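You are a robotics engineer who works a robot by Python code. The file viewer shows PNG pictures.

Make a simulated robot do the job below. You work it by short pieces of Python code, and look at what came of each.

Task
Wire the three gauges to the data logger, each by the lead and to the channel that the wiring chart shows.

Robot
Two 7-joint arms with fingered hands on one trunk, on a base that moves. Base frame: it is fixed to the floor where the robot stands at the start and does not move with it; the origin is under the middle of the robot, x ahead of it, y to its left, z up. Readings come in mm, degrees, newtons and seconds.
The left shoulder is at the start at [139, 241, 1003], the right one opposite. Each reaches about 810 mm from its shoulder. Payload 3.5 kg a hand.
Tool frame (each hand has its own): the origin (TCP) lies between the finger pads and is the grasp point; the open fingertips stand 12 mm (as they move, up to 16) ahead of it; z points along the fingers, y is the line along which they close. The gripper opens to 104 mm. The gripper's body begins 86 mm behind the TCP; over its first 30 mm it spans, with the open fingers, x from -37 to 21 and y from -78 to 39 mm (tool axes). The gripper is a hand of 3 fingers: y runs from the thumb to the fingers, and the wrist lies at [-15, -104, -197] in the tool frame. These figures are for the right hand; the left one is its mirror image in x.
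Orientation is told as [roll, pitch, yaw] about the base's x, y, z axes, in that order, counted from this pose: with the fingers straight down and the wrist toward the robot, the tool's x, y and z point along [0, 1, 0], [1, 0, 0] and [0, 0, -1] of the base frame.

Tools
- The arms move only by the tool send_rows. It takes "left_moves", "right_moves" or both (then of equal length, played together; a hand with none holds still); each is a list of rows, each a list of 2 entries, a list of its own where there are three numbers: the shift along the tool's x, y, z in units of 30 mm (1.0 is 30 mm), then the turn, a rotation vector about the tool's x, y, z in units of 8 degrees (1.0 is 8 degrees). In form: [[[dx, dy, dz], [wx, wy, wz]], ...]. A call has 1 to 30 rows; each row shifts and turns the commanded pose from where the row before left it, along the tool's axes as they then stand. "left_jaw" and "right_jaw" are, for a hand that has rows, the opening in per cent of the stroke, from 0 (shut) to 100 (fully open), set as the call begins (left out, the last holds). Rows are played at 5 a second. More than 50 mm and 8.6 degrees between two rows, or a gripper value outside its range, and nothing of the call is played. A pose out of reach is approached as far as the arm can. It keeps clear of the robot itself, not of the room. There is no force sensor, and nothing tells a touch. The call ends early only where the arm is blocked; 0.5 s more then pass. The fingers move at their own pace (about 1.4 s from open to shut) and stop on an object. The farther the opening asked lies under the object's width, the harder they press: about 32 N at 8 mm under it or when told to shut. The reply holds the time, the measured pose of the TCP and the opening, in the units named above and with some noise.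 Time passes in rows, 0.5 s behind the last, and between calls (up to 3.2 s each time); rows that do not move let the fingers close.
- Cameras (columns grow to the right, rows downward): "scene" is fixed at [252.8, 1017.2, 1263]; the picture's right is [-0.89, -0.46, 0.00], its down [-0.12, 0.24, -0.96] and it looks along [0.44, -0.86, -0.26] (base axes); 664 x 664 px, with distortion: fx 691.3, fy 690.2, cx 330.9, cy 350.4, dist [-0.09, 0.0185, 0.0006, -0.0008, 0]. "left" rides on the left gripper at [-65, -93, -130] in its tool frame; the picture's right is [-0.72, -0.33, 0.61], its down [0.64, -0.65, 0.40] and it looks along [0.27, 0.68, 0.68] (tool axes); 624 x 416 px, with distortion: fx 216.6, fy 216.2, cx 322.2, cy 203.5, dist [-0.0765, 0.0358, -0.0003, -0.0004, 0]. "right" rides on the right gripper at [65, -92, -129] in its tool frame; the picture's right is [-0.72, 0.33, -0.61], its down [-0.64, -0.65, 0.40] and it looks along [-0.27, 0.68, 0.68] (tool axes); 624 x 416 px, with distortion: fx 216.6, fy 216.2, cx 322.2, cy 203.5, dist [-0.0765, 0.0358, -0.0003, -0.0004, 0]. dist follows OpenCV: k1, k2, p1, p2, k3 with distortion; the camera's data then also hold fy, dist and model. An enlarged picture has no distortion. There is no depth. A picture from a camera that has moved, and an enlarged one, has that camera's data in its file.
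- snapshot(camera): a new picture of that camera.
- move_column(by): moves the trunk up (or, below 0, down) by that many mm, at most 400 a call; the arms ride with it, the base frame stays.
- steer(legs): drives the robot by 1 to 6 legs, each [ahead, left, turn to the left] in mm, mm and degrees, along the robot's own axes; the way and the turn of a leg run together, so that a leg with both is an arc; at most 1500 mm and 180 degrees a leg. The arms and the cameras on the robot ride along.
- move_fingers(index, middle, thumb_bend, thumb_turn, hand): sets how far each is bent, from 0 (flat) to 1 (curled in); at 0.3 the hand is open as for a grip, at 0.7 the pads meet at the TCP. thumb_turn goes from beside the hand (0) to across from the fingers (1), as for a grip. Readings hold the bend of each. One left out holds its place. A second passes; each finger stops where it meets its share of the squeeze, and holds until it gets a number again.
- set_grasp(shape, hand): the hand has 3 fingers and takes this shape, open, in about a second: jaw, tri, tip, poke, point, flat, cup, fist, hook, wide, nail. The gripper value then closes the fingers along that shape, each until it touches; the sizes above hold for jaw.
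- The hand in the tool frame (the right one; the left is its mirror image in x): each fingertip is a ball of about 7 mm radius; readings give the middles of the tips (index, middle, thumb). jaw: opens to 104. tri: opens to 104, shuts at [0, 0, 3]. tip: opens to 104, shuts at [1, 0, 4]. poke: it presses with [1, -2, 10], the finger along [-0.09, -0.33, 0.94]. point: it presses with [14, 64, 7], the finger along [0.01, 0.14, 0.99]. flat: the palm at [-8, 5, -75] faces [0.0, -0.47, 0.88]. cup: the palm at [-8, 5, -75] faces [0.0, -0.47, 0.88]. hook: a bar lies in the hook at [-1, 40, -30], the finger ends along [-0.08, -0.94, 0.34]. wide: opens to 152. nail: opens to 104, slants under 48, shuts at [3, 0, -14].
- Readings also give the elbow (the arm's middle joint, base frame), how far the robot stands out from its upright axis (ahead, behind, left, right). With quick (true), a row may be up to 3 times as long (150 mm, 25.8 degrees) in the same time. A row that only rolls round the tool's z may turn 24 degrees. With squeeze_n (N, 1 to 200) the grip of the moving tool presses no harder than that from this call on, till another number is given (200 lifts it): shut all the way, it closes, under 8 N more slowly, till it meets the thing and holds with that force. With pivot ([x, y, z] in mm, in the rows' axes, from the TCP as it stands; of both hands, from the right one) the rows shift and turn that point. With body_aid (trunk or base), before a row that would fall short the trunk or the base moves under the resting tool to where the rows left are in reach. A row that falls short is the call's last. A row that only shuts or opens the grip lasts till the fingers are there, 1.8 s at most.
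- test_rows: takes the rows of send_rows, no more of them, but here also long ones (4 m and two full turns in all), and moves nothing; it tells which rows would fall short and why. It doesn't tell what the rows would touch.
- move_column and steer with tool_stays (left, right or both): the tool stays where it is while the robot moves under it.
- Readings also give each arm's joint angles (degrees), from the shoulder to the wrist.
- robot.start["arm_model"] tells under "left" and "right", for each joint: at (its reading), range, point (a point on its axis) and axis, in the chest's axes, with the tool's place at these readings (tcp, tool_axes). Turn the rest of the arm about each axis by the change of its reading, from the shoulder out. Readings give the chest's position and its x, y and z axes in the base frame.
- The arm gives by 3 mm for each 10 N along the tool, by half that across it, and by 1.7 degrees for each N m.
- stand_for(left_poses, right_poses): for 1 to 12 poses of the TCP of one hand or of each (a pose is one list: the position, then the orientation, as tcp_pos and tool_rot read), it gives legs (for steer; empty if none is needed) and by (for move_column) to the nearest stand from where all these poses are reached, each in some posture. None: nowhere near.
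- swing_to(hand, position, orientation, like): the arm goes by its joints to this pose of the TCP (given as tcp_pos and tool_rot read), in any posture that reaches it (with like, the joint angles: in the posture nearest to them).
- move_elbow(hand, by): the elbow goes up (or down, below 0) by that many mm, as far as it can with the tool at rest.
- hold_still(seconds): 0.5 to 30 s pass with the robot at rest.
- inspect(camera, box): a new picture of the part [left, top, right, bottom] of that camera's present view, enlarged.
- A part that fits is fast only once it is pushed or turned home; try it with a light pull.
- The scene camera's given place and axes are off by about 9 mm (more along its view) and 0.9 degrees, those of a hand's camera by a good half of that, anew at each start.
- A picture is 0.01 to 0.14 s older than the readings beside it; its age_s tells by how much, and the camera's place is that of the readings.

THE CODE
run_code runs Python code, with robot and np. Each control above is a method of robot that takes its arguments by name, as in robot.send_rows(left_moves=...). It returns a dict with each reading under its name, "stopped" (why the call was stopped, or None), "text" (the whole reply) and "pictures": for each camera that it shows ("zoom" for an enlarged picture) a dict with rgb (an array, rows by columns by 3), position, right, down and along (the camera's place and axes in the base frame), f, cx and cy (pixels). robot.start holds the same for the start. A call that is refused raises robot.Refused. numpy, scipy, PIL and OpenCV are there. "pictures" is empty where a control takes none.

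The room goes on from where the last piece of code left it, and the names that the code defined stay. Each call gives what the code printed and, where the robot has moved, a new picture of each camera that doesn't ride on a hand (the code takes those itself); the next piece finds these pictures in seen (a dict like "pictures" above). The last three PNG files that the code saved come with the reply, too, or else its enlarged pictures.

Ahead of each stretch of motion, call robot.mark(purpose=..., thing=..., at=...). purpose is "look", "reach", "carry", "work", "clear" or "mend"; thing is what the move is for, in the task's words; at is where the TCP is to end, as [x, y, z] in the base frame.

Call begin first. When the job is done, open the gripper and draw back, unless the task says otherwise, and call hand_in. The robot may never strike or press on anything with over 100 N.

Request:
begin()

```text
The code runs in /workdir/runs/start0.
time: 0.0
left_tcp_pos: [419.5, 196.1, 1202.6]
left_tool_rot: [0.0, 0.0, -0.1]
left_gripper_width: 103.6
left_shape: jaw
left_bend: [0.3, 0.3, 0.3, 0.97]
left_fingertips: [[-5.5, 58.0, 3.1], [11.0, 59.8, 4.3], [0.0, -59.1, 2.8]]
left_joint angles: [164.5, 40.2, -74.4, 95.1, 107.7, -115.2, 60.8]
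left_elbow: [275.1, 414.8, 1212.8]
right_tcp_pos: [417.9, -220.7, 1218.9]
right_tool_rot: [0.0, -0.1, 0.0]
right_gripper_width: 103.5
right_shape: jaw
right_bend: [0.3, 0.3, 0.3, 0.97]
right_fingertips: [[5.3, 57.8, 2.6], [-11.4, 59.8, 3.5], [0.7, -59.1, 2.5]]
right_joint angles: [168.9, 42.0, -78.8, 90.8, 108.6, -115.2, 54.7]
right_elbow: [256.0, -420.2, 1215.7]
trunk travel left (down, up): [-104.0, 650.0]
robot x, y, heading: [-3.4, 0.4, 0.2]
stands out: [496.0, 240.0, 486.0, 492.0]
chest position: [120.4, -0.1, 1010.5]
chest axes: [[0.9424, 0.0, -0.3344], [0.0, 1.0, 0.0], [0.3344, 0.0, 0.9424]]
at 0 s; pictures: scene
```

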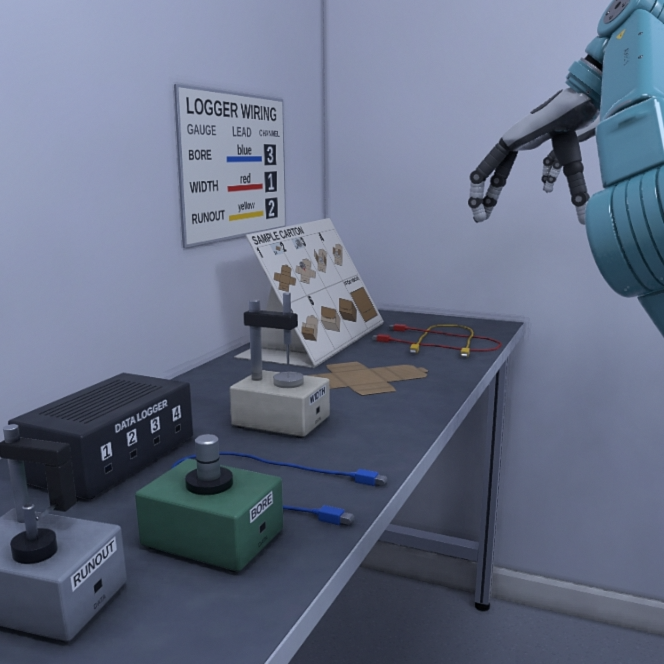

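```python
from PIL import Image
import cv2
print(robot.start.keys())
print(robot.start['arm_model'])
def save(p,name,scale=1):
    im=Image.fromarray(np.asarray(p['rgb']).astype(np.uint8))
    if scale!=1: im=im.resize((int(im.width*scale),int(im.height*scale)),Image.LANCZOS)
    im.save(name)
    return p
L0=robot.snapshot(camera='left'); R0=robot.snapshot(camera='right')
print(L0['text'])
print({k:v for k,v in L0['pictures']['left'].items() if k!='rgb'})
save(L0['pictures']['left'],'l0.png',2); save(R0['pictures']['right'],'r0.png',2)
z=robot.inspect(camera='scene',box=[160,70,300,260]); save(z['pictures']['zoom'],'z0.png')
print({k:v for k,v in z['pictures']['zoom'].items() if k!='rgb'})
```

```text
dict_keys(['stopped', 'text', 'time', 'left_tcp_pos', 'left_tool_rot', 'left_gripper_width', 'left_shape', 'left_bend', 'left_fingertips', 'left_joint angles', 'left_elbow', 'right_tcp_pos', 'right_tool_rot', 'right_gripper_width', 'right_shape', 'right_bend', 'right_fingertips', 'right_joint angles', 'right_elbow', 'trunk travel left (down, up)', 'robot x, y, heading', 'stands out', 'chest position', 'chest axes', 'pictures', 'arm_model'])
{'left': {'at': [164.53, 40.23, -74.4, 95.1, 107.67, -115.17, 60.76], 'range': [[-66.0, 170.0], [-23.0, 147.0], [-147.0, 147.0], [2.0, 144.0], [-164.0, 164.0], [-115.0, 115.0], [-172.0, 172.0]], 'point': [[20.0, 173.5, 0.0], [20.0, 240.5, 0.0], [38.4, 299.0, 66.6], [78.7, 414.2, 241.2], [74.4, 360.4, 317.7], [53.4, 210.9, 431.9], [99.3, 210.9, 401.6]], 'axis': [[0.0, -1.0, 0.0], [-0.9638, 0.0, 0.2667], [-0.2036, -0.6459, -0.7358], [0.9746, -0.2053, -0.0895], [0.111, 0.7898, -0.6033], [-0.4812, -0.4884, -0.728], [-0.8342, 0.0, 0.5514]], 'slides': [False, False, False, False, False, False, False], 'tcp': [217.8, 195.8, 281.0], 'tool_axes':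 [[0.0001, 1.0, 0.0001], [0.9424, -0.0001, 0.3344], [0.3344, 0.0001, -0.9424]]}, 'right': {'at': [168.92, 41.97, -78.84, 90.81, 108.64, -115.16, 54.73], 'range': [[-66.0, 170.0], [-23.0, 147.0], [-147.0, 147.0], [2.0, 144.0], [-164.0, 164.0], [-115.0, 115.0], [-172.0, 172.0]], 'point': [[20.0, -173.5, 0.0], [20.0, -240.5, 0.0], [32.9, -301.0, 66.0], [61.2, -421.2, 239.6], [59.5, -374.3, 320.6], [47.0, -234.5, 447.6], [92.9, -234.5, 417.2]], 'axis': [[0.0, -1.0, 0.0], [0.9814, 0.0, -0.1921], [0.1428, -0.6687, 0.7297], [-0.9877, -0.1439, 0.0615], [-0.0659, 0.7388, 0.6707], [0.4502, -0.5779, 0.6807], [0.834, -0.0003, -0.5518]], 'slides': [False, False, False, False, False, False, False], 'tcp': [211.3, -219.4, 296.6], 'tool_axes': [[0.0005, 1.0, 0.0003], [0.9426, -0.0006, 0.334], [0.334, 0.0001, -0.9426]]}}
taken
{'position': array([ 328.2,  131.3, 1331.7]), 'right': array([-0.3267, -0.7189, -0.6136]), 'down': array([-0.6521,  0.6414, -0.4043]), 'along': array([ 0.6842,  0.268 , -0.6783]), 'f': 216.6, 'cx': 322.2, 'cy': 203.5, 'fy': 216.2, 'dist': array([-0.0765,  0.0358, -0.0003, -0.0004,  0.    ]), 'model': 'radial', 'age_s': 0.022}
{'position': array([ 252.8, 1017.2, 1263. ]), 'right': array([-0.8888, -0.4583,  0.    ]), 'down': array([-0.1214,  0.2354, -0.9643]), 'along': array([ 0.442 , -0.8571, -0.2648]), 'f': 2340.9, 'cx': 679.5, 'cy': 971.0, 'age_s': 0.089}
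at 0 s; pictures: l0.png, r0.png, z0.png
```

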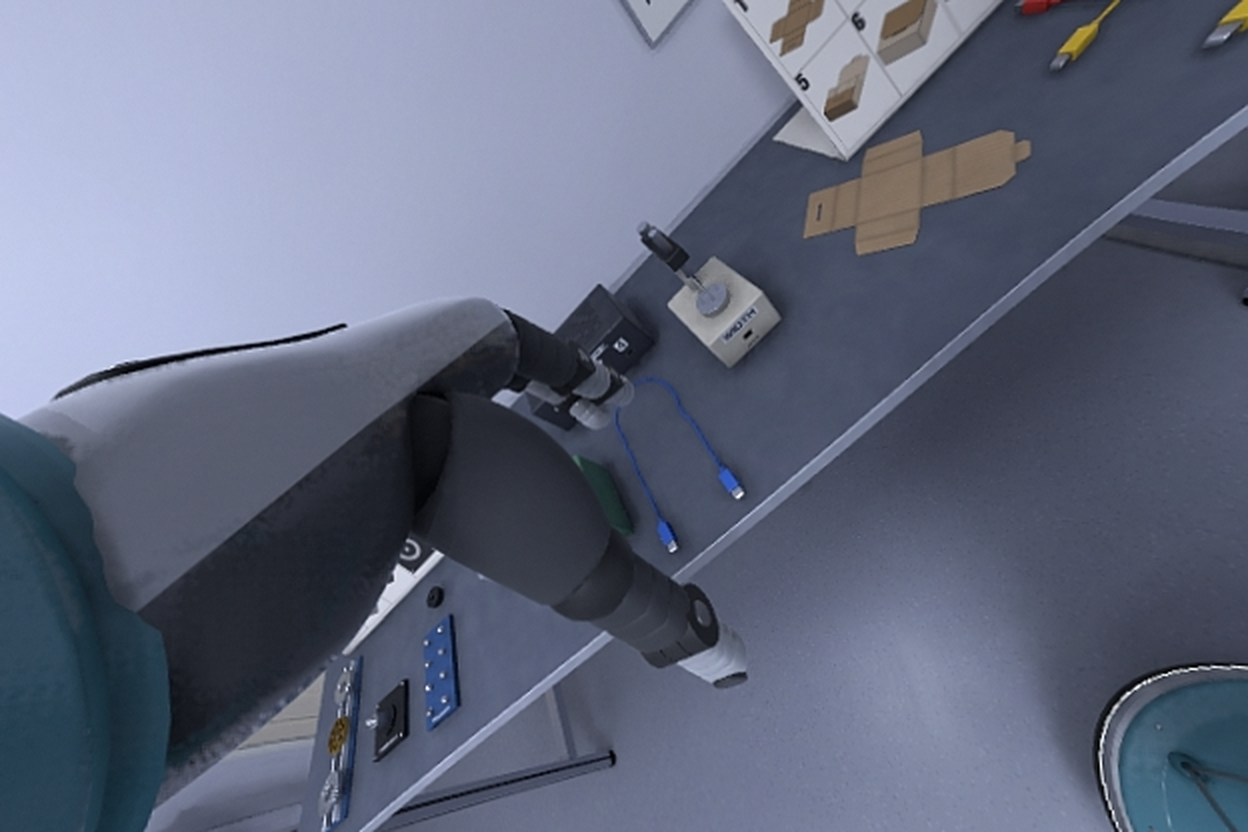

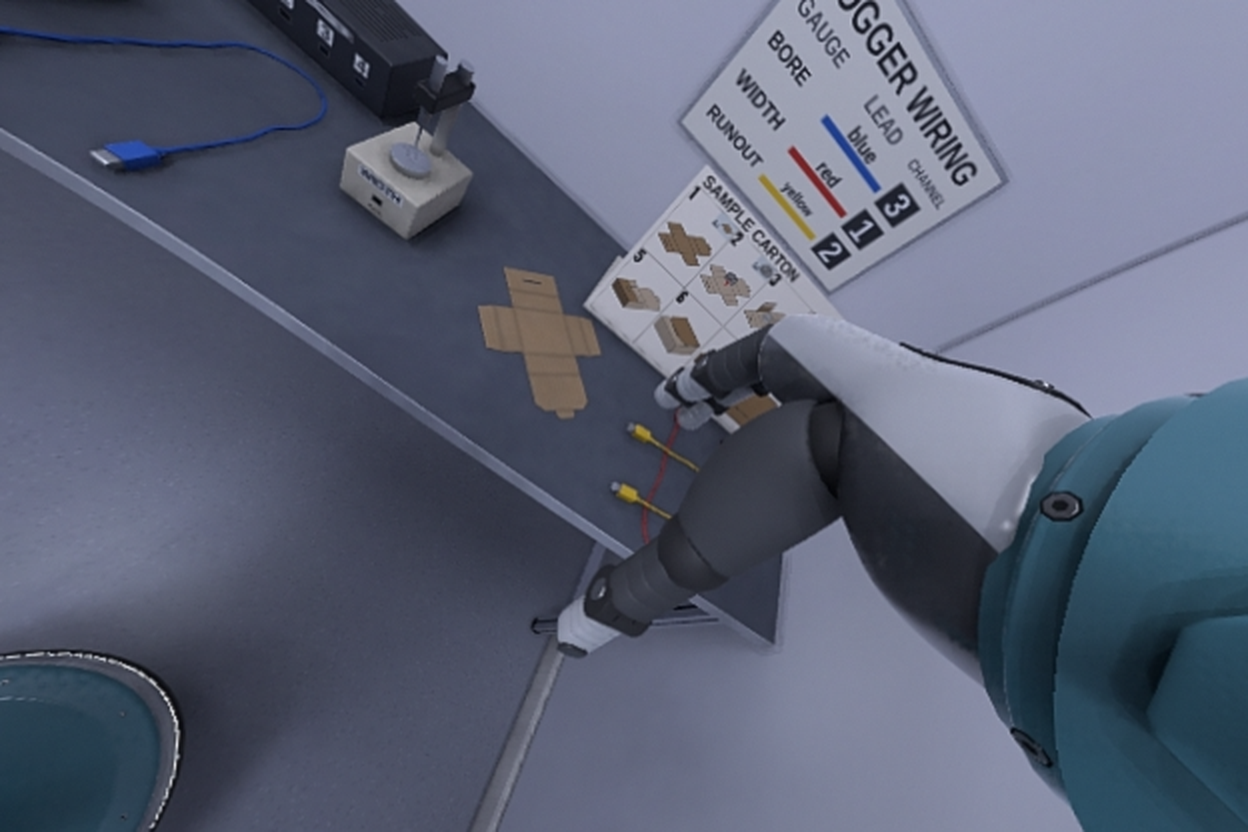

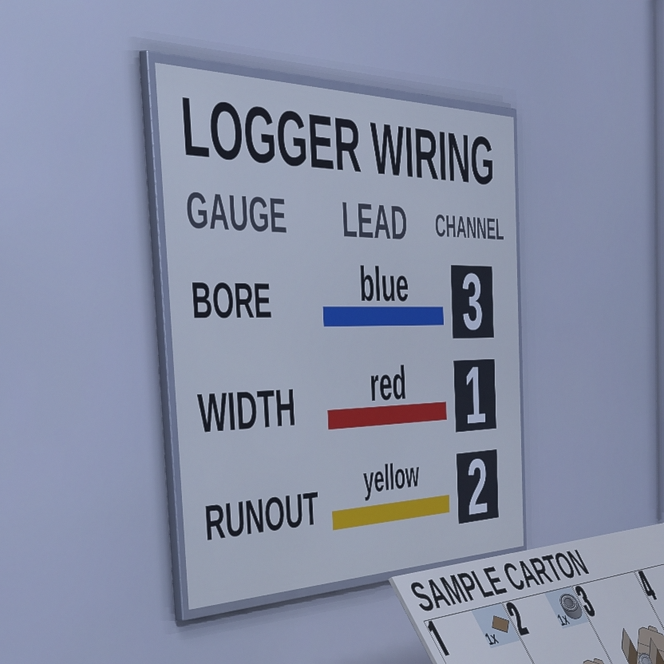

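```python
Z={}
def zoom(cam,box,name):
    z=robot.inspect(camera=cam,box=box)['pictures']['zoom']; Z[name]=z; save(z,name+'.png'); return z
zoom('scene',[80,385,200,505],'s_log')
zoom('scene',[290,440,410,560],'s_blue')
zoom('scene',[365,280,515,400],'s_redyel')
```

```text
at 0 s; pictures: s_log.png, s_blue.png, s_redyel.png
```

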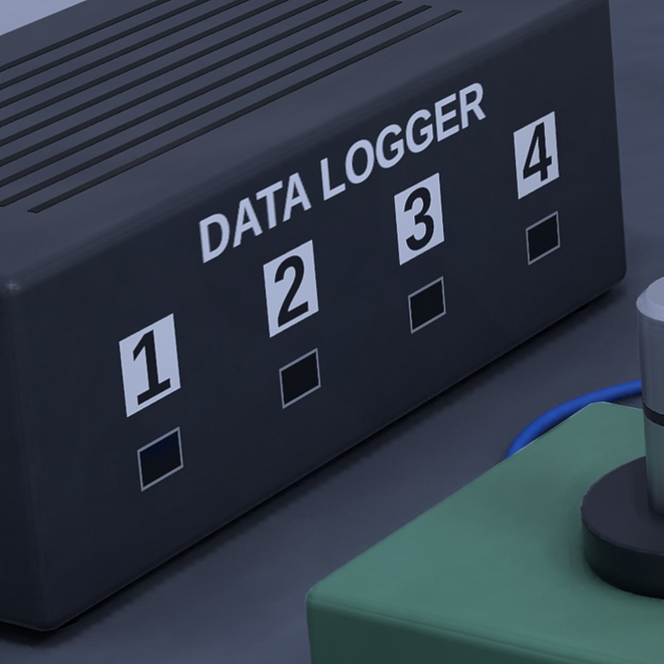

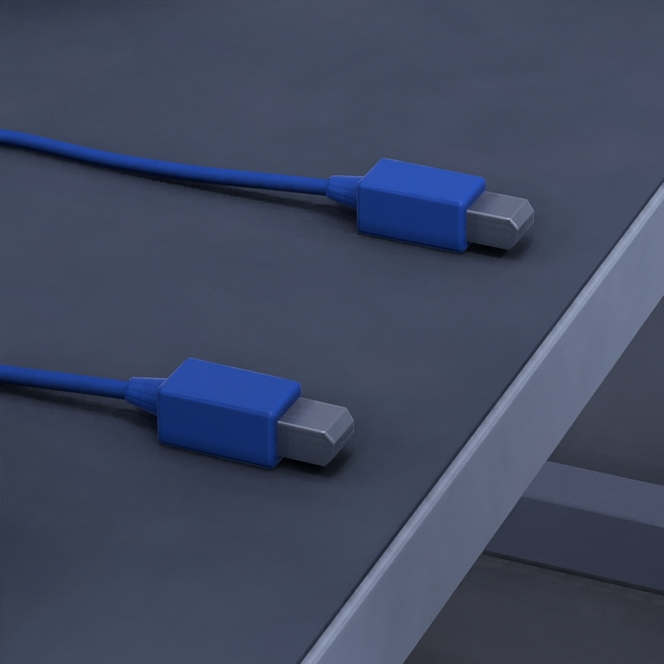

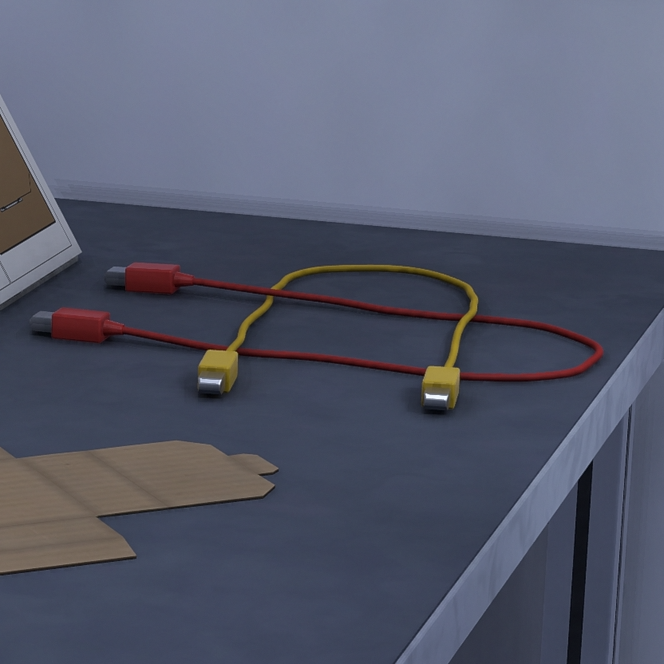

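```python
zoom('scene',[225,345,345,465],'s_width')
zoom('scene',[190,460,310,580],'s_bore')
zoom('scene',[30,520,150,640],'s_run')
```

```text
at 0 s; pictures: s_width.png, s_bore.png, s_run.png
```

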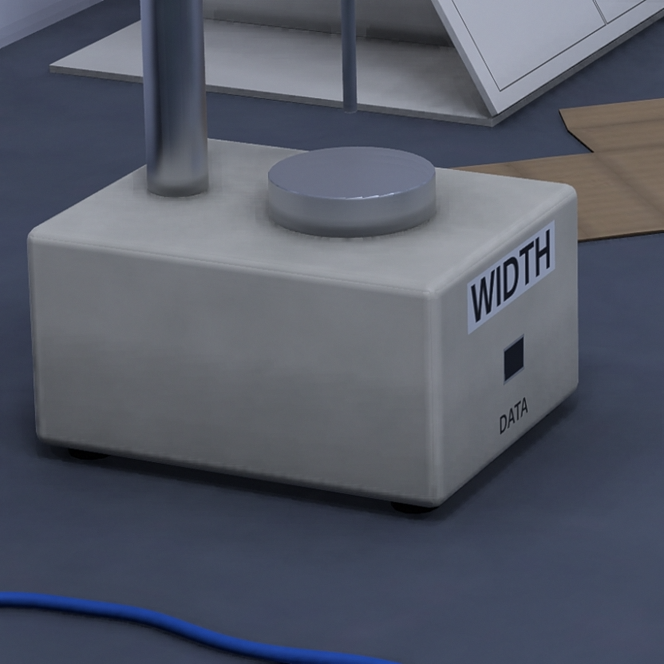

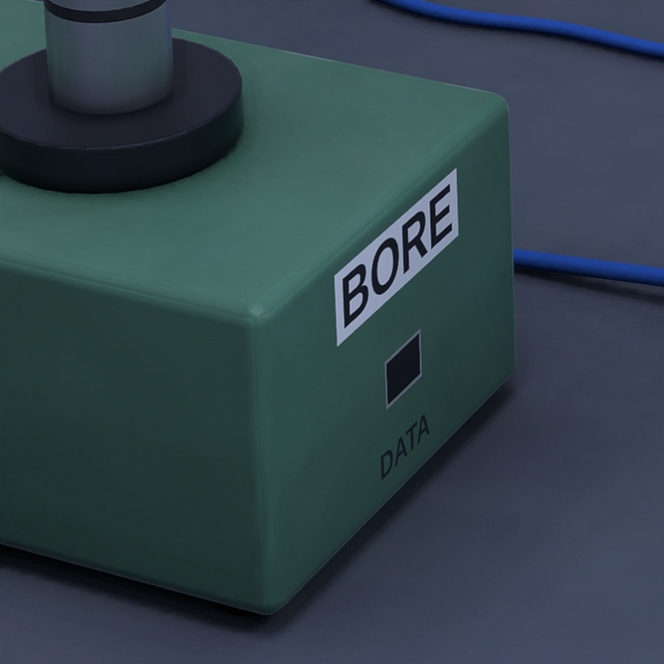

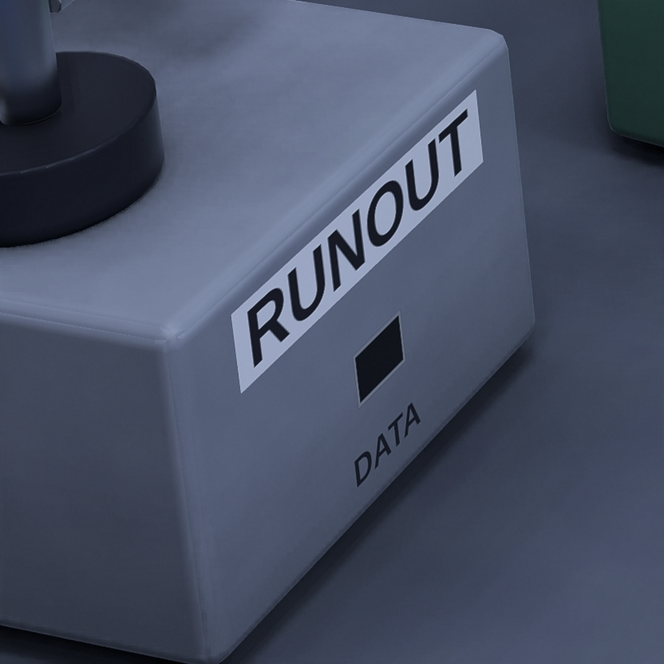

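```python
zoom('left',[290,100,400,210],'l_width')
zoom('left',[295,185,395,285],'l_blue')
zoom('left',[495,0,624,86],'l_yel')
for k in ['l_width','l_blue','l_yel']: print(k,Z[k]['rgb'].shape,{a:b for a,b in Z[k].items() if a!='rgb'})
```

```text
l_width (414, 624, 3) {'position': array([ 328.2,  131.3, 1331.7]), 'right': array([-0.3267, -0.7189, -0.6136]), 'down': array([-0.6521,  0.6414, -0.4043]), 'along': array([ 0.6842,  0.268 , -0.6783]), 'f': 794.9, 'cx': 225.8, 'cy': 389.5, 'age_s': 0.022}
l_blue (414, 624, 3) {'position': array([ 328.2,  131.3, 1331.7]), 'right': array([-0.3267, -0.7189, -0.6136]), 'down': array([-0.6521,  0.6414, -0.4043]), 'along': array([ 0.6842,  0.268 , -0.6783]), 'f': 879.3, 'cx': 217.1, 'cy': 76.0, 'age_s': 0.022}
l_yel (414, 624, 3) {'position': array([ 328.2,  131.3, 1331.7]), 'right': array([-0.3267, -0.7189, -0.6136]), 'down': array([-0.6521,  0.6414, -0.4043]), 'along': array([ 0.6842,  0.268 , -0.6783]), 'f': 962.6, 'cx': -752.0, 'cy': 933.7, 'age_s': 0.022}
at 0 s; pictures: l_width.png, l_blue.png, l_yel.png
```

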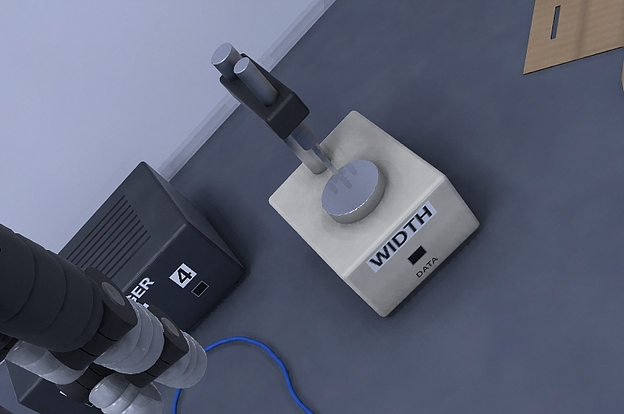

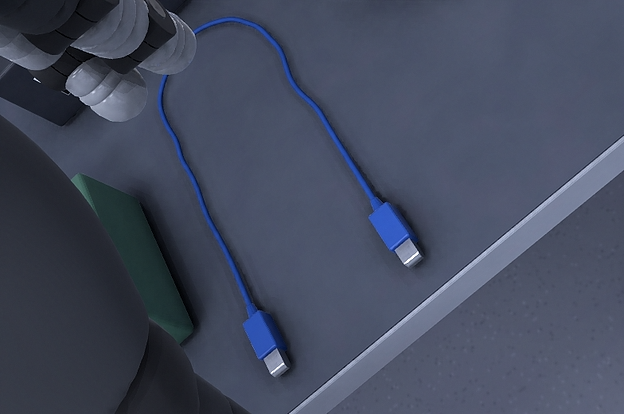

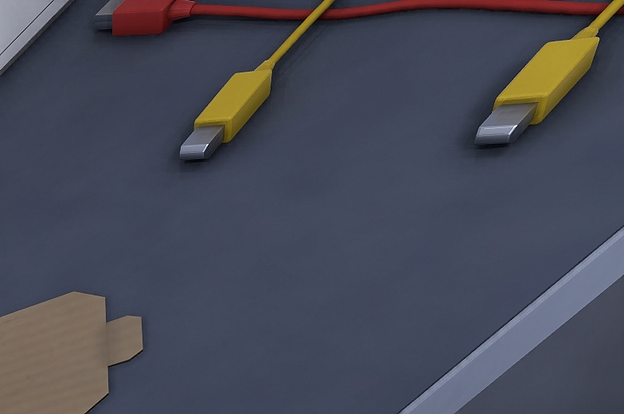

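```python
zoom('right',[130,0,250,125],'r_width')
zoom('right',[20,0,180,110],'r_blue')
zoom('right',[290,190,380,280],'r_yel')
for k in ['r_width','r_blue','r_yel']: print(k,Z[k]['rgb'].shape,{a:b for a,b in Z[k].items() if a!='rgb'})
```

```text
r_width (414, 624, 3) {'position': array([ 326.9, -154.8, 1347.7]), 'right': array([ 0.3254, -0.7202,  0.6127]), 'down': array([-0.654 , -0.6394, -0.4044]), 'along': array([ 0.6831, -0.2691, -0.679 ]), 'f': 677.4, 'cx': 739.5, 'cy': 664.0, 'age_s': 0.019}
r_blue (414, 624, 3) {'position': array([ 326.9, -154.8, 1347.7]), 'right': array([ 0.3254, -0.7202,  0.6127]), 'down': array([-0.654 , -0.6394, -0.4044]), 'along': array([ 0.6831, -0.2691, -0.679 ]), 'f': 761.1, 'cx': 1100.7, 'cy': 742.4, 'age_s': 0.019}
r_yel (414, 624, 3) {'position': array([ 326.9, -154.8, 1347.7]), 'right': array([ 0.3254, -0.7202,  0.6127]), 'down': array([-0.654 , -0.6394, -0.4044]), 'along': array([ 0.6831, -0.2691, -0.679 ]), 'f': 980.5, 'cx': 252.9, 'cy': 61.6, 'age_s': 0.019}
at 0 s; pictures: r_width.png, r_blue.png, r_yel.png
```

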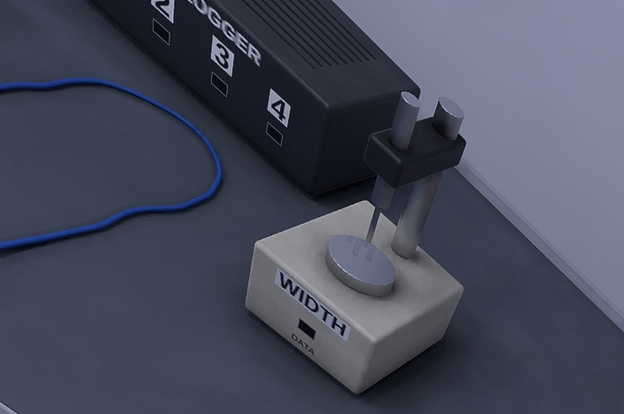

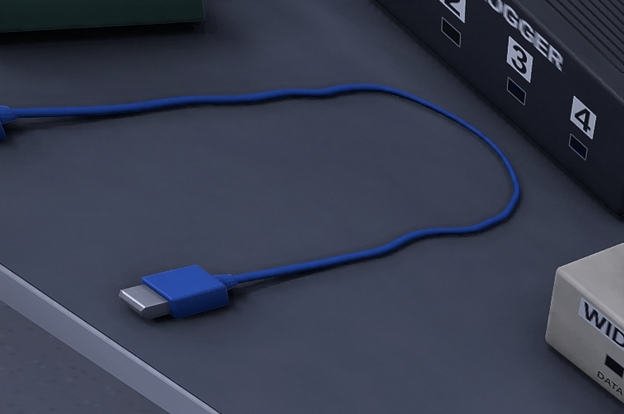

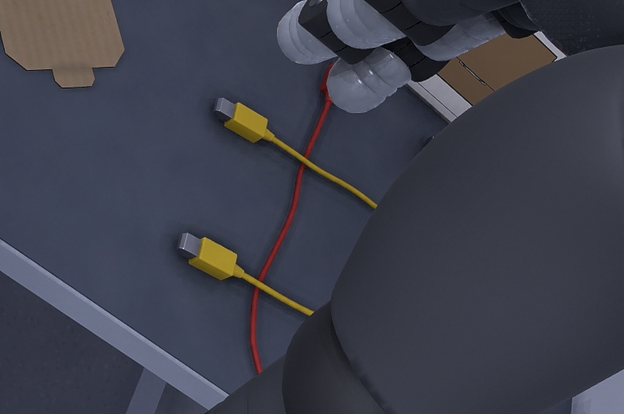

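```python
np.set_printoptions(precision=1,suppress=True,linewidth=160)
def axes(p):
    M=np.array([p['right'],p['down'],p['along']],float).T
    u,s,vt=np.linalg.svd(M); return u@vt
def Kof(p): return np.array([[p['f'],0,p['cx']],[0,p.get('fy',p['f']),p['cy']],[0,0,1.]])
def ray(p,uv):
    d=p.get('dist',None)
    if d is not None and np.any(d):
        n=cv2.undistortPointsIter(np.array([[uv]],float),Kof(p),np.array(d,float),None,None,(cv2.TERM_CRITERIA_COUNT|cv2.TERM_CRITERIA_EPS,50,1e-9))[0,0]
    else: n=np.array([(uv[0]-p['cx'])/p['f'],(uv[1]-p['cy'])/p.get('fy',p['f'])])
    v=axes(p)@np.array([n[0],n[1],1]); return np.array(p['position'],float),v/np.linalg.norm(v)
def proj(p,X):
    X=np.atleast_2d(np.array(X,float)); c=(X-np.array(p['position']))@axes(p)
    d=p.get('dist',None)
    if d is None: d=np.zeros(5)
    return cv2.projectPoints(c,np.zeros(3),np.zeros(3),Kof(p),np.array(d,float))[0][:,0,:]
def tri(obs):
    A=np.zeros((3,3));b=np.zeros(3);rs=[]
    for p,uv in obs:
        o,d=ray(p,uv);M=np.eye(3)-np.outer(d,d);A+=M;b+=M@o;rs.append((o,M))
    X=np.linalg.solve(A,b)
    return X,np.array([np.linalg.norm(M@(X-o)) for o,M in rs])
def onz(p,uv,z):
    o,d=ray(p,uv); return o+d*(z-o[2])/d[2]
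print('width sock',tri([(Z['s_width'],(513.5,358)),(Z['l_width'],(417,255)),(Z['r_width'],(307,329))]))
print('ch4',tri([(Z['s_log'],(543,237)),(Z['l_width'],(200,289)),(Z['r_width'],(274.5,133))]))
print('ch3',tri([(Z['s_log'],(427,304)),(Z['r_width'],(219.5,83.5))]))
print('ch2',tri([(Z['s_log'],(299.5,378)),(Z['r_width'],(161.5,32))]))
print('blue R tip',tri([(Z['s_blue'],(524,225)),(Z['l_blue'],(414,262)),(Z['r_blue'],(130,303))]))
print('blue L tip',tri([(Z['s_blue'],(343,438)),(Z['l_blue'],(281,372))]))
print('blue R boot',tri([(Z['s_blue'],(330,187)),(Z['l_blue'],(374,199)),(Z['r_blue'],(234,279))]))
print('blue L boot',tri([(Z['s_blue'],(128,389)),(Z['l_blue'],(250,304))]))
print('yel A tip',tri([(Z['s_redyel'],(209,387)),(Z['l_yel'],(192,155)),(Z['r_yel'],(216,106))]))
print('yel B tip',tri([(Z['s_redyel'],(435,403)),(Z['l_yel'],(490,139)),(Z['r_yel'],(181,242))]))
print('card tab',tri([(Z['s_redyel'],(277,468)),(Z['l_yel'],(143,350)),(Z['r_yel'],(57,87))]))
print('width corner top',tri([(Z['s_width'],(433,292)),(Z['l_width'],(345,279)),(Z['r_width'],(257,243))]))
print('width corner bot',tri([(Z['s_width'],(440,505)),(Z['l_width'],(385,318)),(Z['r_width'],(246,306))]))
```

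```text
width sock (array([746. , 117.5, 886.4]), array([5.9, 6.3, 5.4]))
ch4 (array([894.7, 277.7, 886. ]), array([6.5, 7.5, 6.7]))
ch3 (array([894. , 321.8, 883.3]), array([4.9, 4.9]))
ch2 (array([892.1, 371.7, 882.4]), array([5., 5.]))
blue R tip (array([575.1, 252.4, 860.7]), array([7.8, 5.6, 8.5]))
blue L tip (array([564.6, 365.8, 862.3]), array([4.1, 4.1]))
blue R boot (array([625.8, 253.4, 860.2]), array([7.6, 5.8, 7.9]))
blue L boot (array([616.1, 367. , 862. ]), array([4.3, 4.3]))
yel A tip (array([ 755.9, -334.4,  867.2]), array([4.1, 5.5, 1.7]))
yel B tip (array([ 649.6, -354.1,  868.3]), array([5.3, 4.9, 1.3]))
card tab (array([ 686.8, -238.8,  861.5]), array([4.1, 4.3, 0.9]))
width corner top (array([744.5, 165.5, 921.1]), array([5.5, 6.6, 6.6]))
width corner bot (array([743.9, 165.9, 860.1]), array([6.8, 6.4, 6.7]))
at 0 s; pictures: none, as the robot has not moved
```

```python
print(L0.keys())
def crop(p,box,s,name,grid=None):
    a=np.asarray(p['rgb']).astype(np.uint8); x0,y0,x1,y1=box
    im=cv2.resize(a[y0:y1,x0:x1],None,fx=s,fy=s,interpolation=cv2.INTER_CUBIC)
    if grid:
        for x in range((x0//grid+1)*grid,x1,grid):
            X=int((x-x0+.5)*s); cv2.line(im,(X,0),(X,8),(255,255,0),1); cv2.putText(im,str(x),(X+2,18),0,0.4,(255,255,0),1)
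        for y in range((y0//grid+1)*grid,y1,grid):
            Y=int((y-y0+.5)*s); cv2.line(im,(0,Y),(8,Y),(255,255,0),1); cv2.putText(im,str(y),(10,Y+4),0,0.4,(255,255,0),1)
    if name: Image.fromarray(im).save(name)
    return im
z=zoom('scene',[395,300,505,380],'s_ry2')
crop(z,(0,150,664,520),2,'s_ry2.png')
z=zoom('right',[300,205,365,270],'r_ry2'); save(z,'r_ry2.png',2)
z=zoom('left',[505,0,624,50],'l_ry2'); save(z,'l_ry2.png',2)
```

```text
dict_keys(['stopped', 'text', 'taken', 'pictures'])
at 0 s; pictures: s_ry2.png, r_ry2.png, l_ry2.png
```

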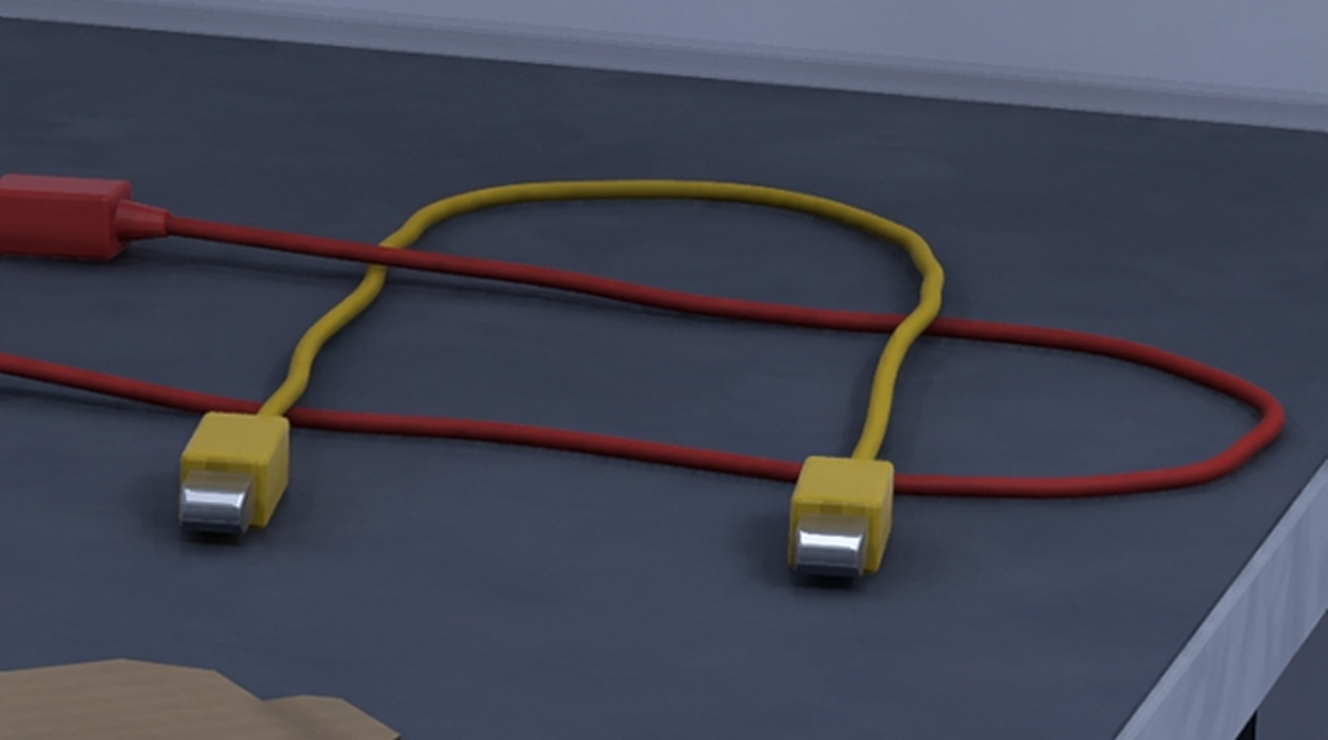

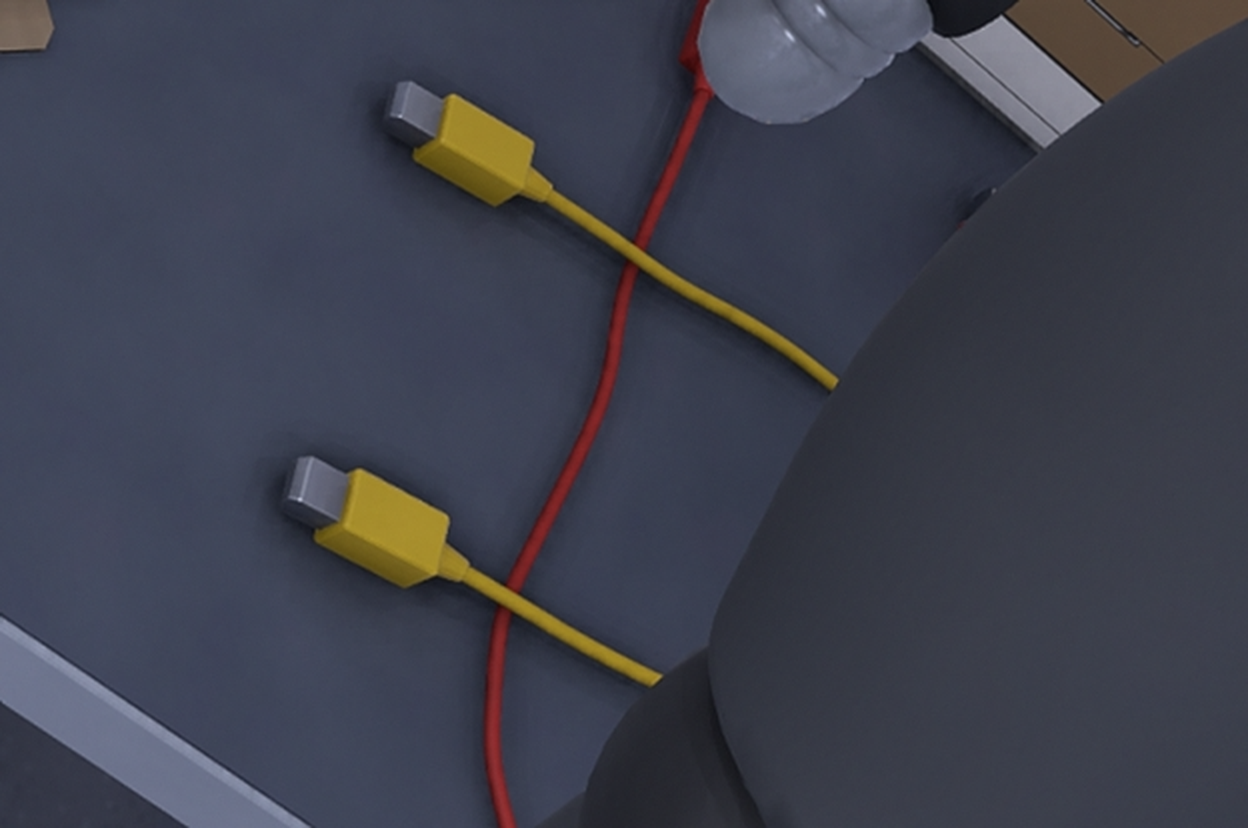

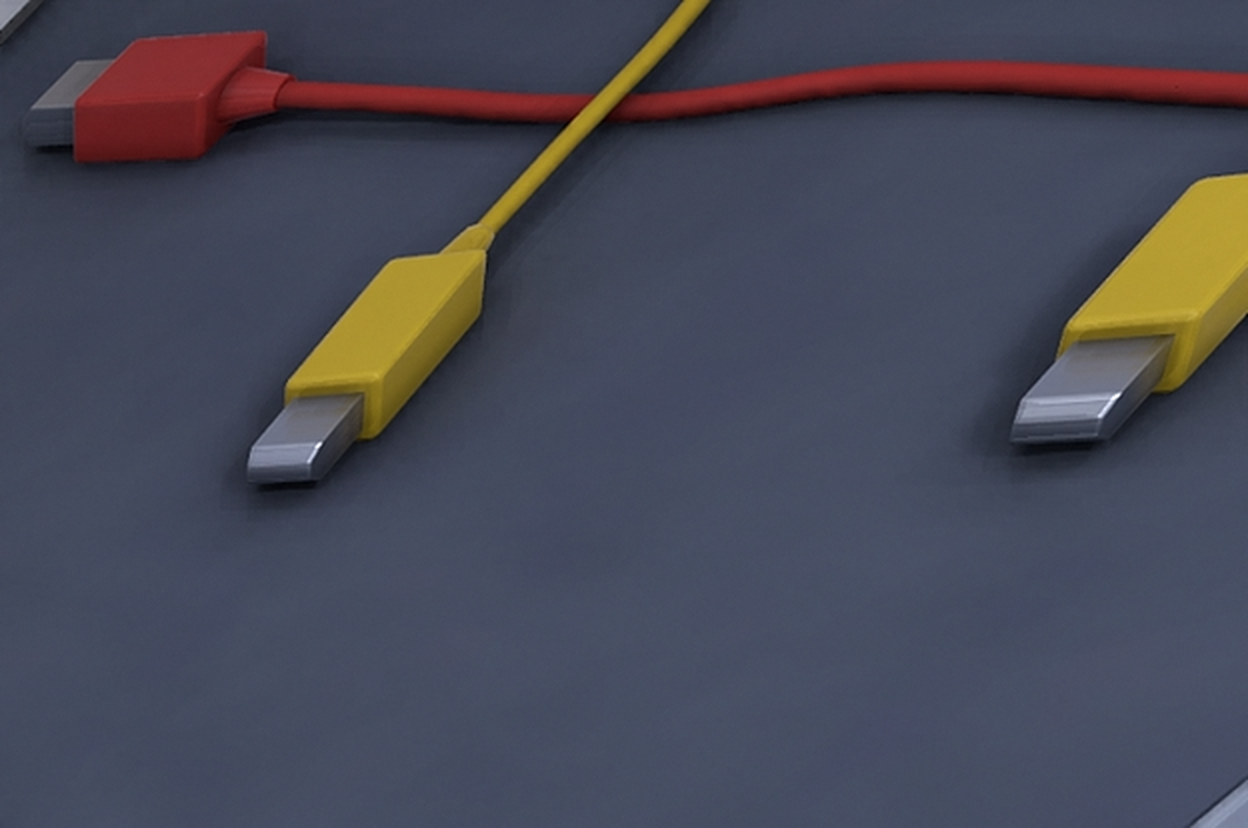

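```python
for i in range(4):
    p=robot.snapshot(camera='left')['pictures']['left']
    print(p['position'],np.round(np.array(p['along'])*1000,1),np.round(np.array(p['right'])*1000,1),p['age_s'])
S0=robot.start['pictures']['scene']
print({k:v for k,v in S0.items() if k!='rgb'})
zt=857
def path(p,pts,z): 
    P=np.array([onz(p,q,z) for q in pts]); return P,np.linalg.norm(np.diff(P,axis=0),axis=1).sum()
z=Z['s_redyel']
P,l=path(z,[(209,387),(222,358),(234,345),(246,322),(270,300),(280,281),(310,269),(360,267),(420,271),(460,283),(475,300),(462,325),(450,365),(440,385),(435,403)],zt+6);print(P,l)
P,l=path(z,[(106,277),(150,278),(195,281),(272,292),(380,309),(467,316),(540,326),(585,340),(601,352),(580,370),(520,377),(450,375),(330,358),(237,351),(124,329),(80,325),(31,322)],zt+6);print(P,l)
P,l=path(Z['l_blue'],[(414,262),(374,199),(320,110),(292,78),(275,40),(235,20),(200,30),(168,65),(162,105),(178,145),(205,215),(250,304),(281,372)],zt+3);print(P,l)
for n,q in dict(edge1=(270,660),edge2=(400,485),edge3=(524,322),far=(385,311),back1=(175,376),back2=(245,345)).items(): print(n,onz(S0,q,855))
for n,q in dict(bore_bl=(237,575),bore_br=(283,530),bore_back=(139,545),run_bl=(68,644),run_br=(127,584),log_l=(88,499),log_r=(193,436),board_l=(313,368),board_r=(383,326),board_back=(235,357),w_l=(304,437),w_r=(330,416),w_b=(232,425)).items(): print(n,onz(S0,q,857))
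```

```text
[ 328.2  131.3 1331.7] [ 684.2  268.  -678.3] [-326.7 -718.9 -613.6] 0.022
[ 328.2  131.3 1331.7] [ 684.2  268.  -678.3] [-326.7 -718.9 -613.6] 0.022
[ 328.2  131.3 1331.7] [ 684.2  268.  -678.3] [-326.7 -718.9 -613.6] 0.022
[ 328.2  131.3 1331.7] [ 684.2  268.  -678.3] [-326.7 -718.9 -613.6] 0.022
{'position': array([ 252.8, 1017.2, 1263. ]), 'right': array([-0.9, -0.5,  0. ]), 'down': array([-0.1,  0.2, -1. ]), 'along': array([ 0.4, -0.9, -0.3]), 'f': 691.3, 'cx': 330.9, 'cy': 350.4, 'fy': 690.2, 'dist': array([-0.1,  0. ,  0. , -0. ,  0. ]), 'model': 'radial', 'age_s': 0.089}
[[ 755.4 -343.5  863. ]
 [ 769.3 -398.6  863. ]
 [ 773.  -426.1  863. ]
 [ 784.2 -474.7  863. ]
 [ 789.4 -527.1  863. ]
 [ 799.5 -572.   863. ]
 [ 794.2 -607.9  863. ]
 [ 770.3 -625.9  863. ]
 [ 736.6 -632.   863. ]
 [ 708.  -613.9  863. ]
 [ 689.2 -578.7  863. ]
 [ 679.8 -521.2  863. ]
 [ 661.9 -438.6  863. ]
 [ 655.3 -399.3  863. ]
 [ 648.  -366.4  863. ]] 623.5495491597843
[[ 890.5 -536.1  863. ]
 [ 867.4 -545.2  863. ]
 [ 842.2 -550.1  863. ]
 [ 794.7 -545.2  863. ]
 [ 729.4 -535.1  863. ]
 [ 683.  -541.6  863. ]
 [ 642.3 -538.1  863. ]
 [ 613.7 -519.8  863. ]
 [ 600.3 -499.2  863. ]
 [ 601.  -459.1  863. ]
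 [ 624.2 -432.2  863. ]
 [ 656.3 -419.9  863. ]
 [ 720.3 -423.9  863. ]
 [ 767.3 -415.3  863. ]
 [ 836.4 -430.9  863. ]
 [ 860.4 -428.1  863. ]
 [ 886.2 -422.   863. ]] 654.0615219680052
[[575.8 258.3 860. ]
 [626.9 259.5 860. ]
 [710.6 259.9 860. ]
 [750.5 265.6 860. ]
 [791.3 261.9 860. ]
 [838.2 282.  860. ]
 [858.  312.9 860. ]
 [852.8 352.9 860. ]
 [821.5 372.7 860. ]
 [775.6 373.3 860. ]
 [704.7 375.1 860. ]
 [622.5 369.7 860. ]
 [570.3 368.4 860. ]] 632.4563495862809
edge1 [522.5 607.2 855. ]
edge2 [548.6 246.4 855. ]
edge3 [ 609.9 -790.3  855. ]
far [ 990.7 -746.3  855. ]
back1 [1119.4    7.1  855. ]
back2 [1130.6 -254.6  855. ]
bore_bl [618.4 517.1 857. ]
bore_br [623.4 417.9 857. ]
bore_back [746.7 520.5 857. ]
run_bl [688.2 677.1 857. ]
run_br [706.4 582.7 857. ]
log_l [878.1 468.6 857. ]
log_r [890.8 241.  857. ]
board_l [ 900.7 -160.1  857. ]
board_r [ 920.2 -566.6  857. ]
board_back [1088.8 -154.9  857. ]
w_l [738.1 165.5 857. ]
w_r [744.2  67.4 857. ]
w_b [864.3 175.2 857. ]
at 0 s; pictures: none, as the robot has not moved
```

```python
z=zoom('scene',[305,340,435,410],'s_card'); save(z,'s_card.png',1.5)
z=zoom('left',[385,50,525,140],'l_card'); save(z,'l_card.png',1.5)
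z=zoom('right',[225,120,320,215],'r_card'); save(z,'r_card.png',1.5)
```

```text
at 0 s; pictures: s_card.png, l_card.png, r_card.png
```

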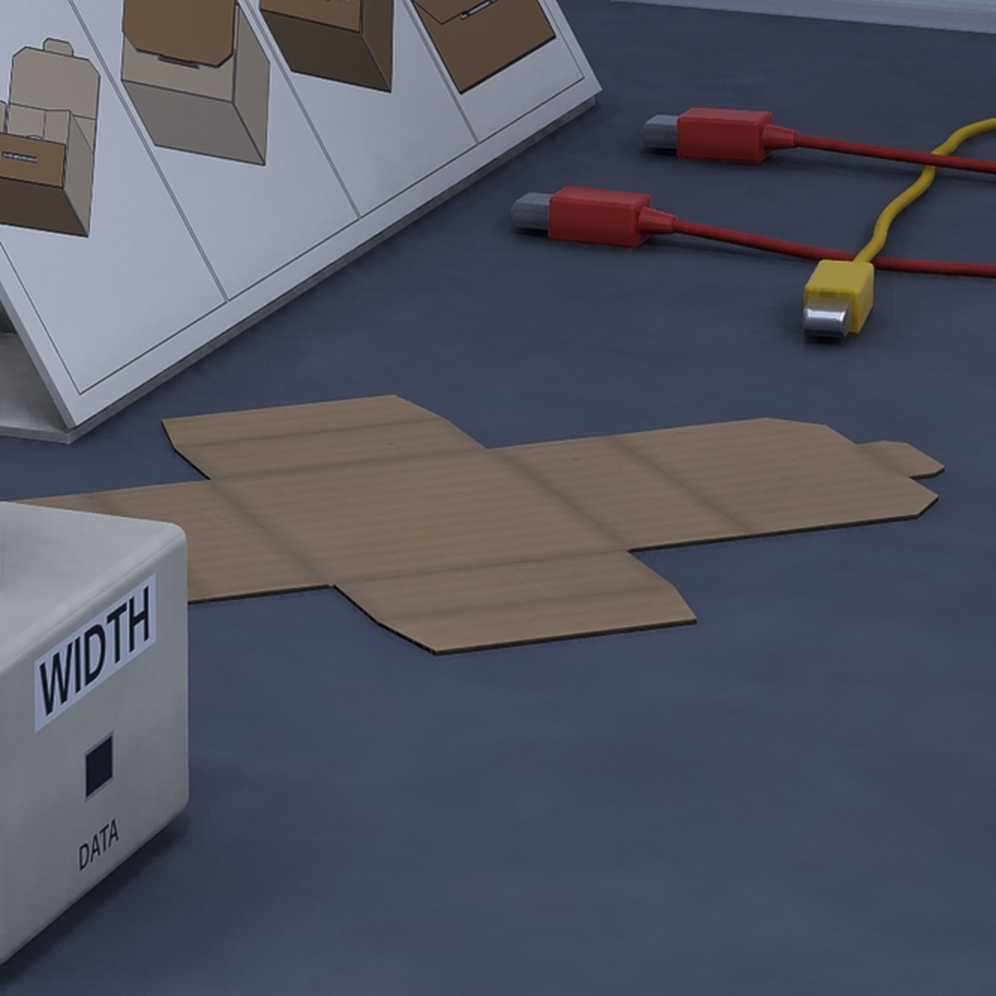

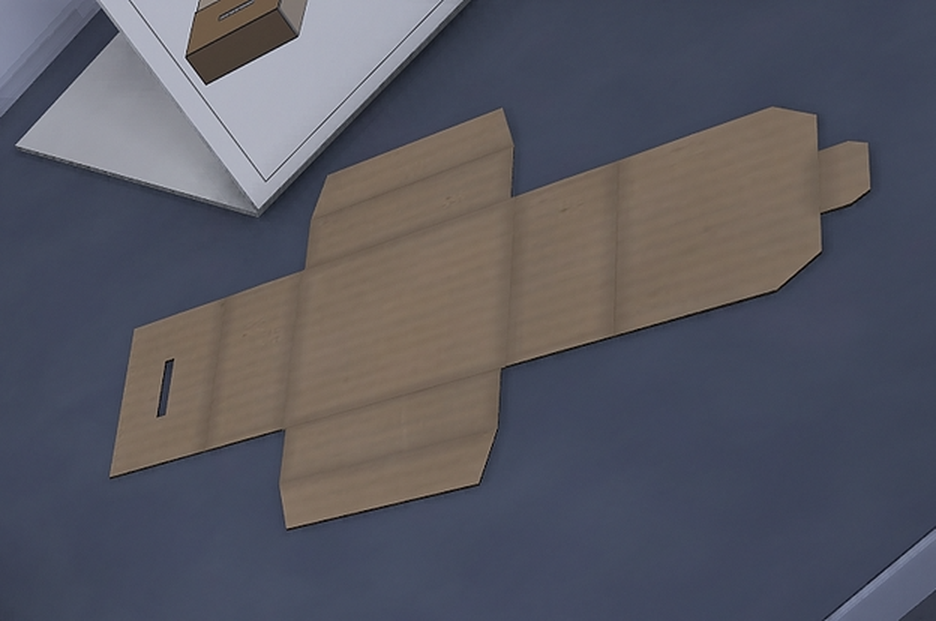

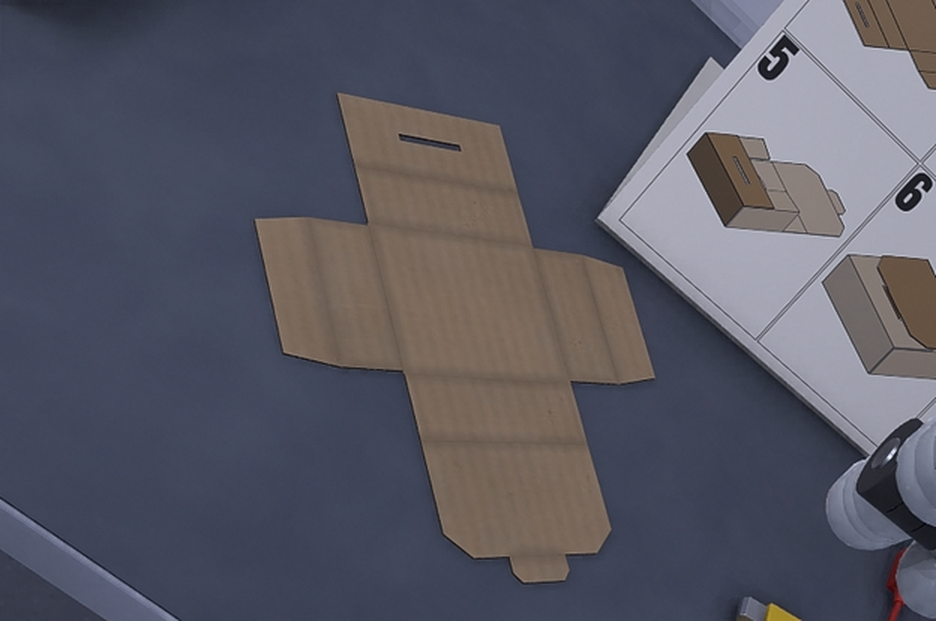

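```python
z=zoom('right',[335,0,510,150],'r_chart'); save(z,'r_chart.png',1.5)
z=zoom('scene',[160,70,300,260],'s_chart')
z=zoom('scene',[460,120,600,240],'s_hands')
from scipy.spatial.transform import Rotation as Rot
R0m=np.array([[0,1,0],[1,0,0],[0,0,-1.]]).T
def Rof(rpy): return Rot.from_euler('xyz',rpy,degrees=True).as_matrix()@R0m
def rpyof(R): return Rot.from_matrix(R@R0m.T).as_euler('xyz',degrees=True)
st=robot.start
im=z['rgb'].astype(np.uint8).copy()
for h in ['left','right']:
    T=np.array(st[h+'_fingertips'])@Rof(st[h+'_tool_rot']).T+st[h+'_tcp_pos']
    uv=proj(z,T); print(h,T,uv)
    for q,t in zip(uv,T):
        cv2.circle(im,(int(q[0]),int(q[1])),int(7*z['f']/np.dot(t-z['position'],z['along'])),(255,0,0),1)
Image.fromarray(im).resize((1328,1328),Image.BICUBIC).save('s_hands.png')
```

```text
left [[ 477.5  190.5 1199.5]
 [ 479.3  207.  1198.3]
 [ 360.4  196.2 1199.8]] [[ 92.1 510.7]
 [ 67.5 519.5]
 [557.7 528. ]]
right [[ 475.7 -215.4 1216.4]
 [ 477.7 -232.1 1215.5]
 [ 358.8 -220.  1216.3]] [[396.8 389.8]
 [399.5 390.6]
 [736.4 395.7]]
at 0 s; pictures: r_chart.png, s_chart.png, s_hands.png
```

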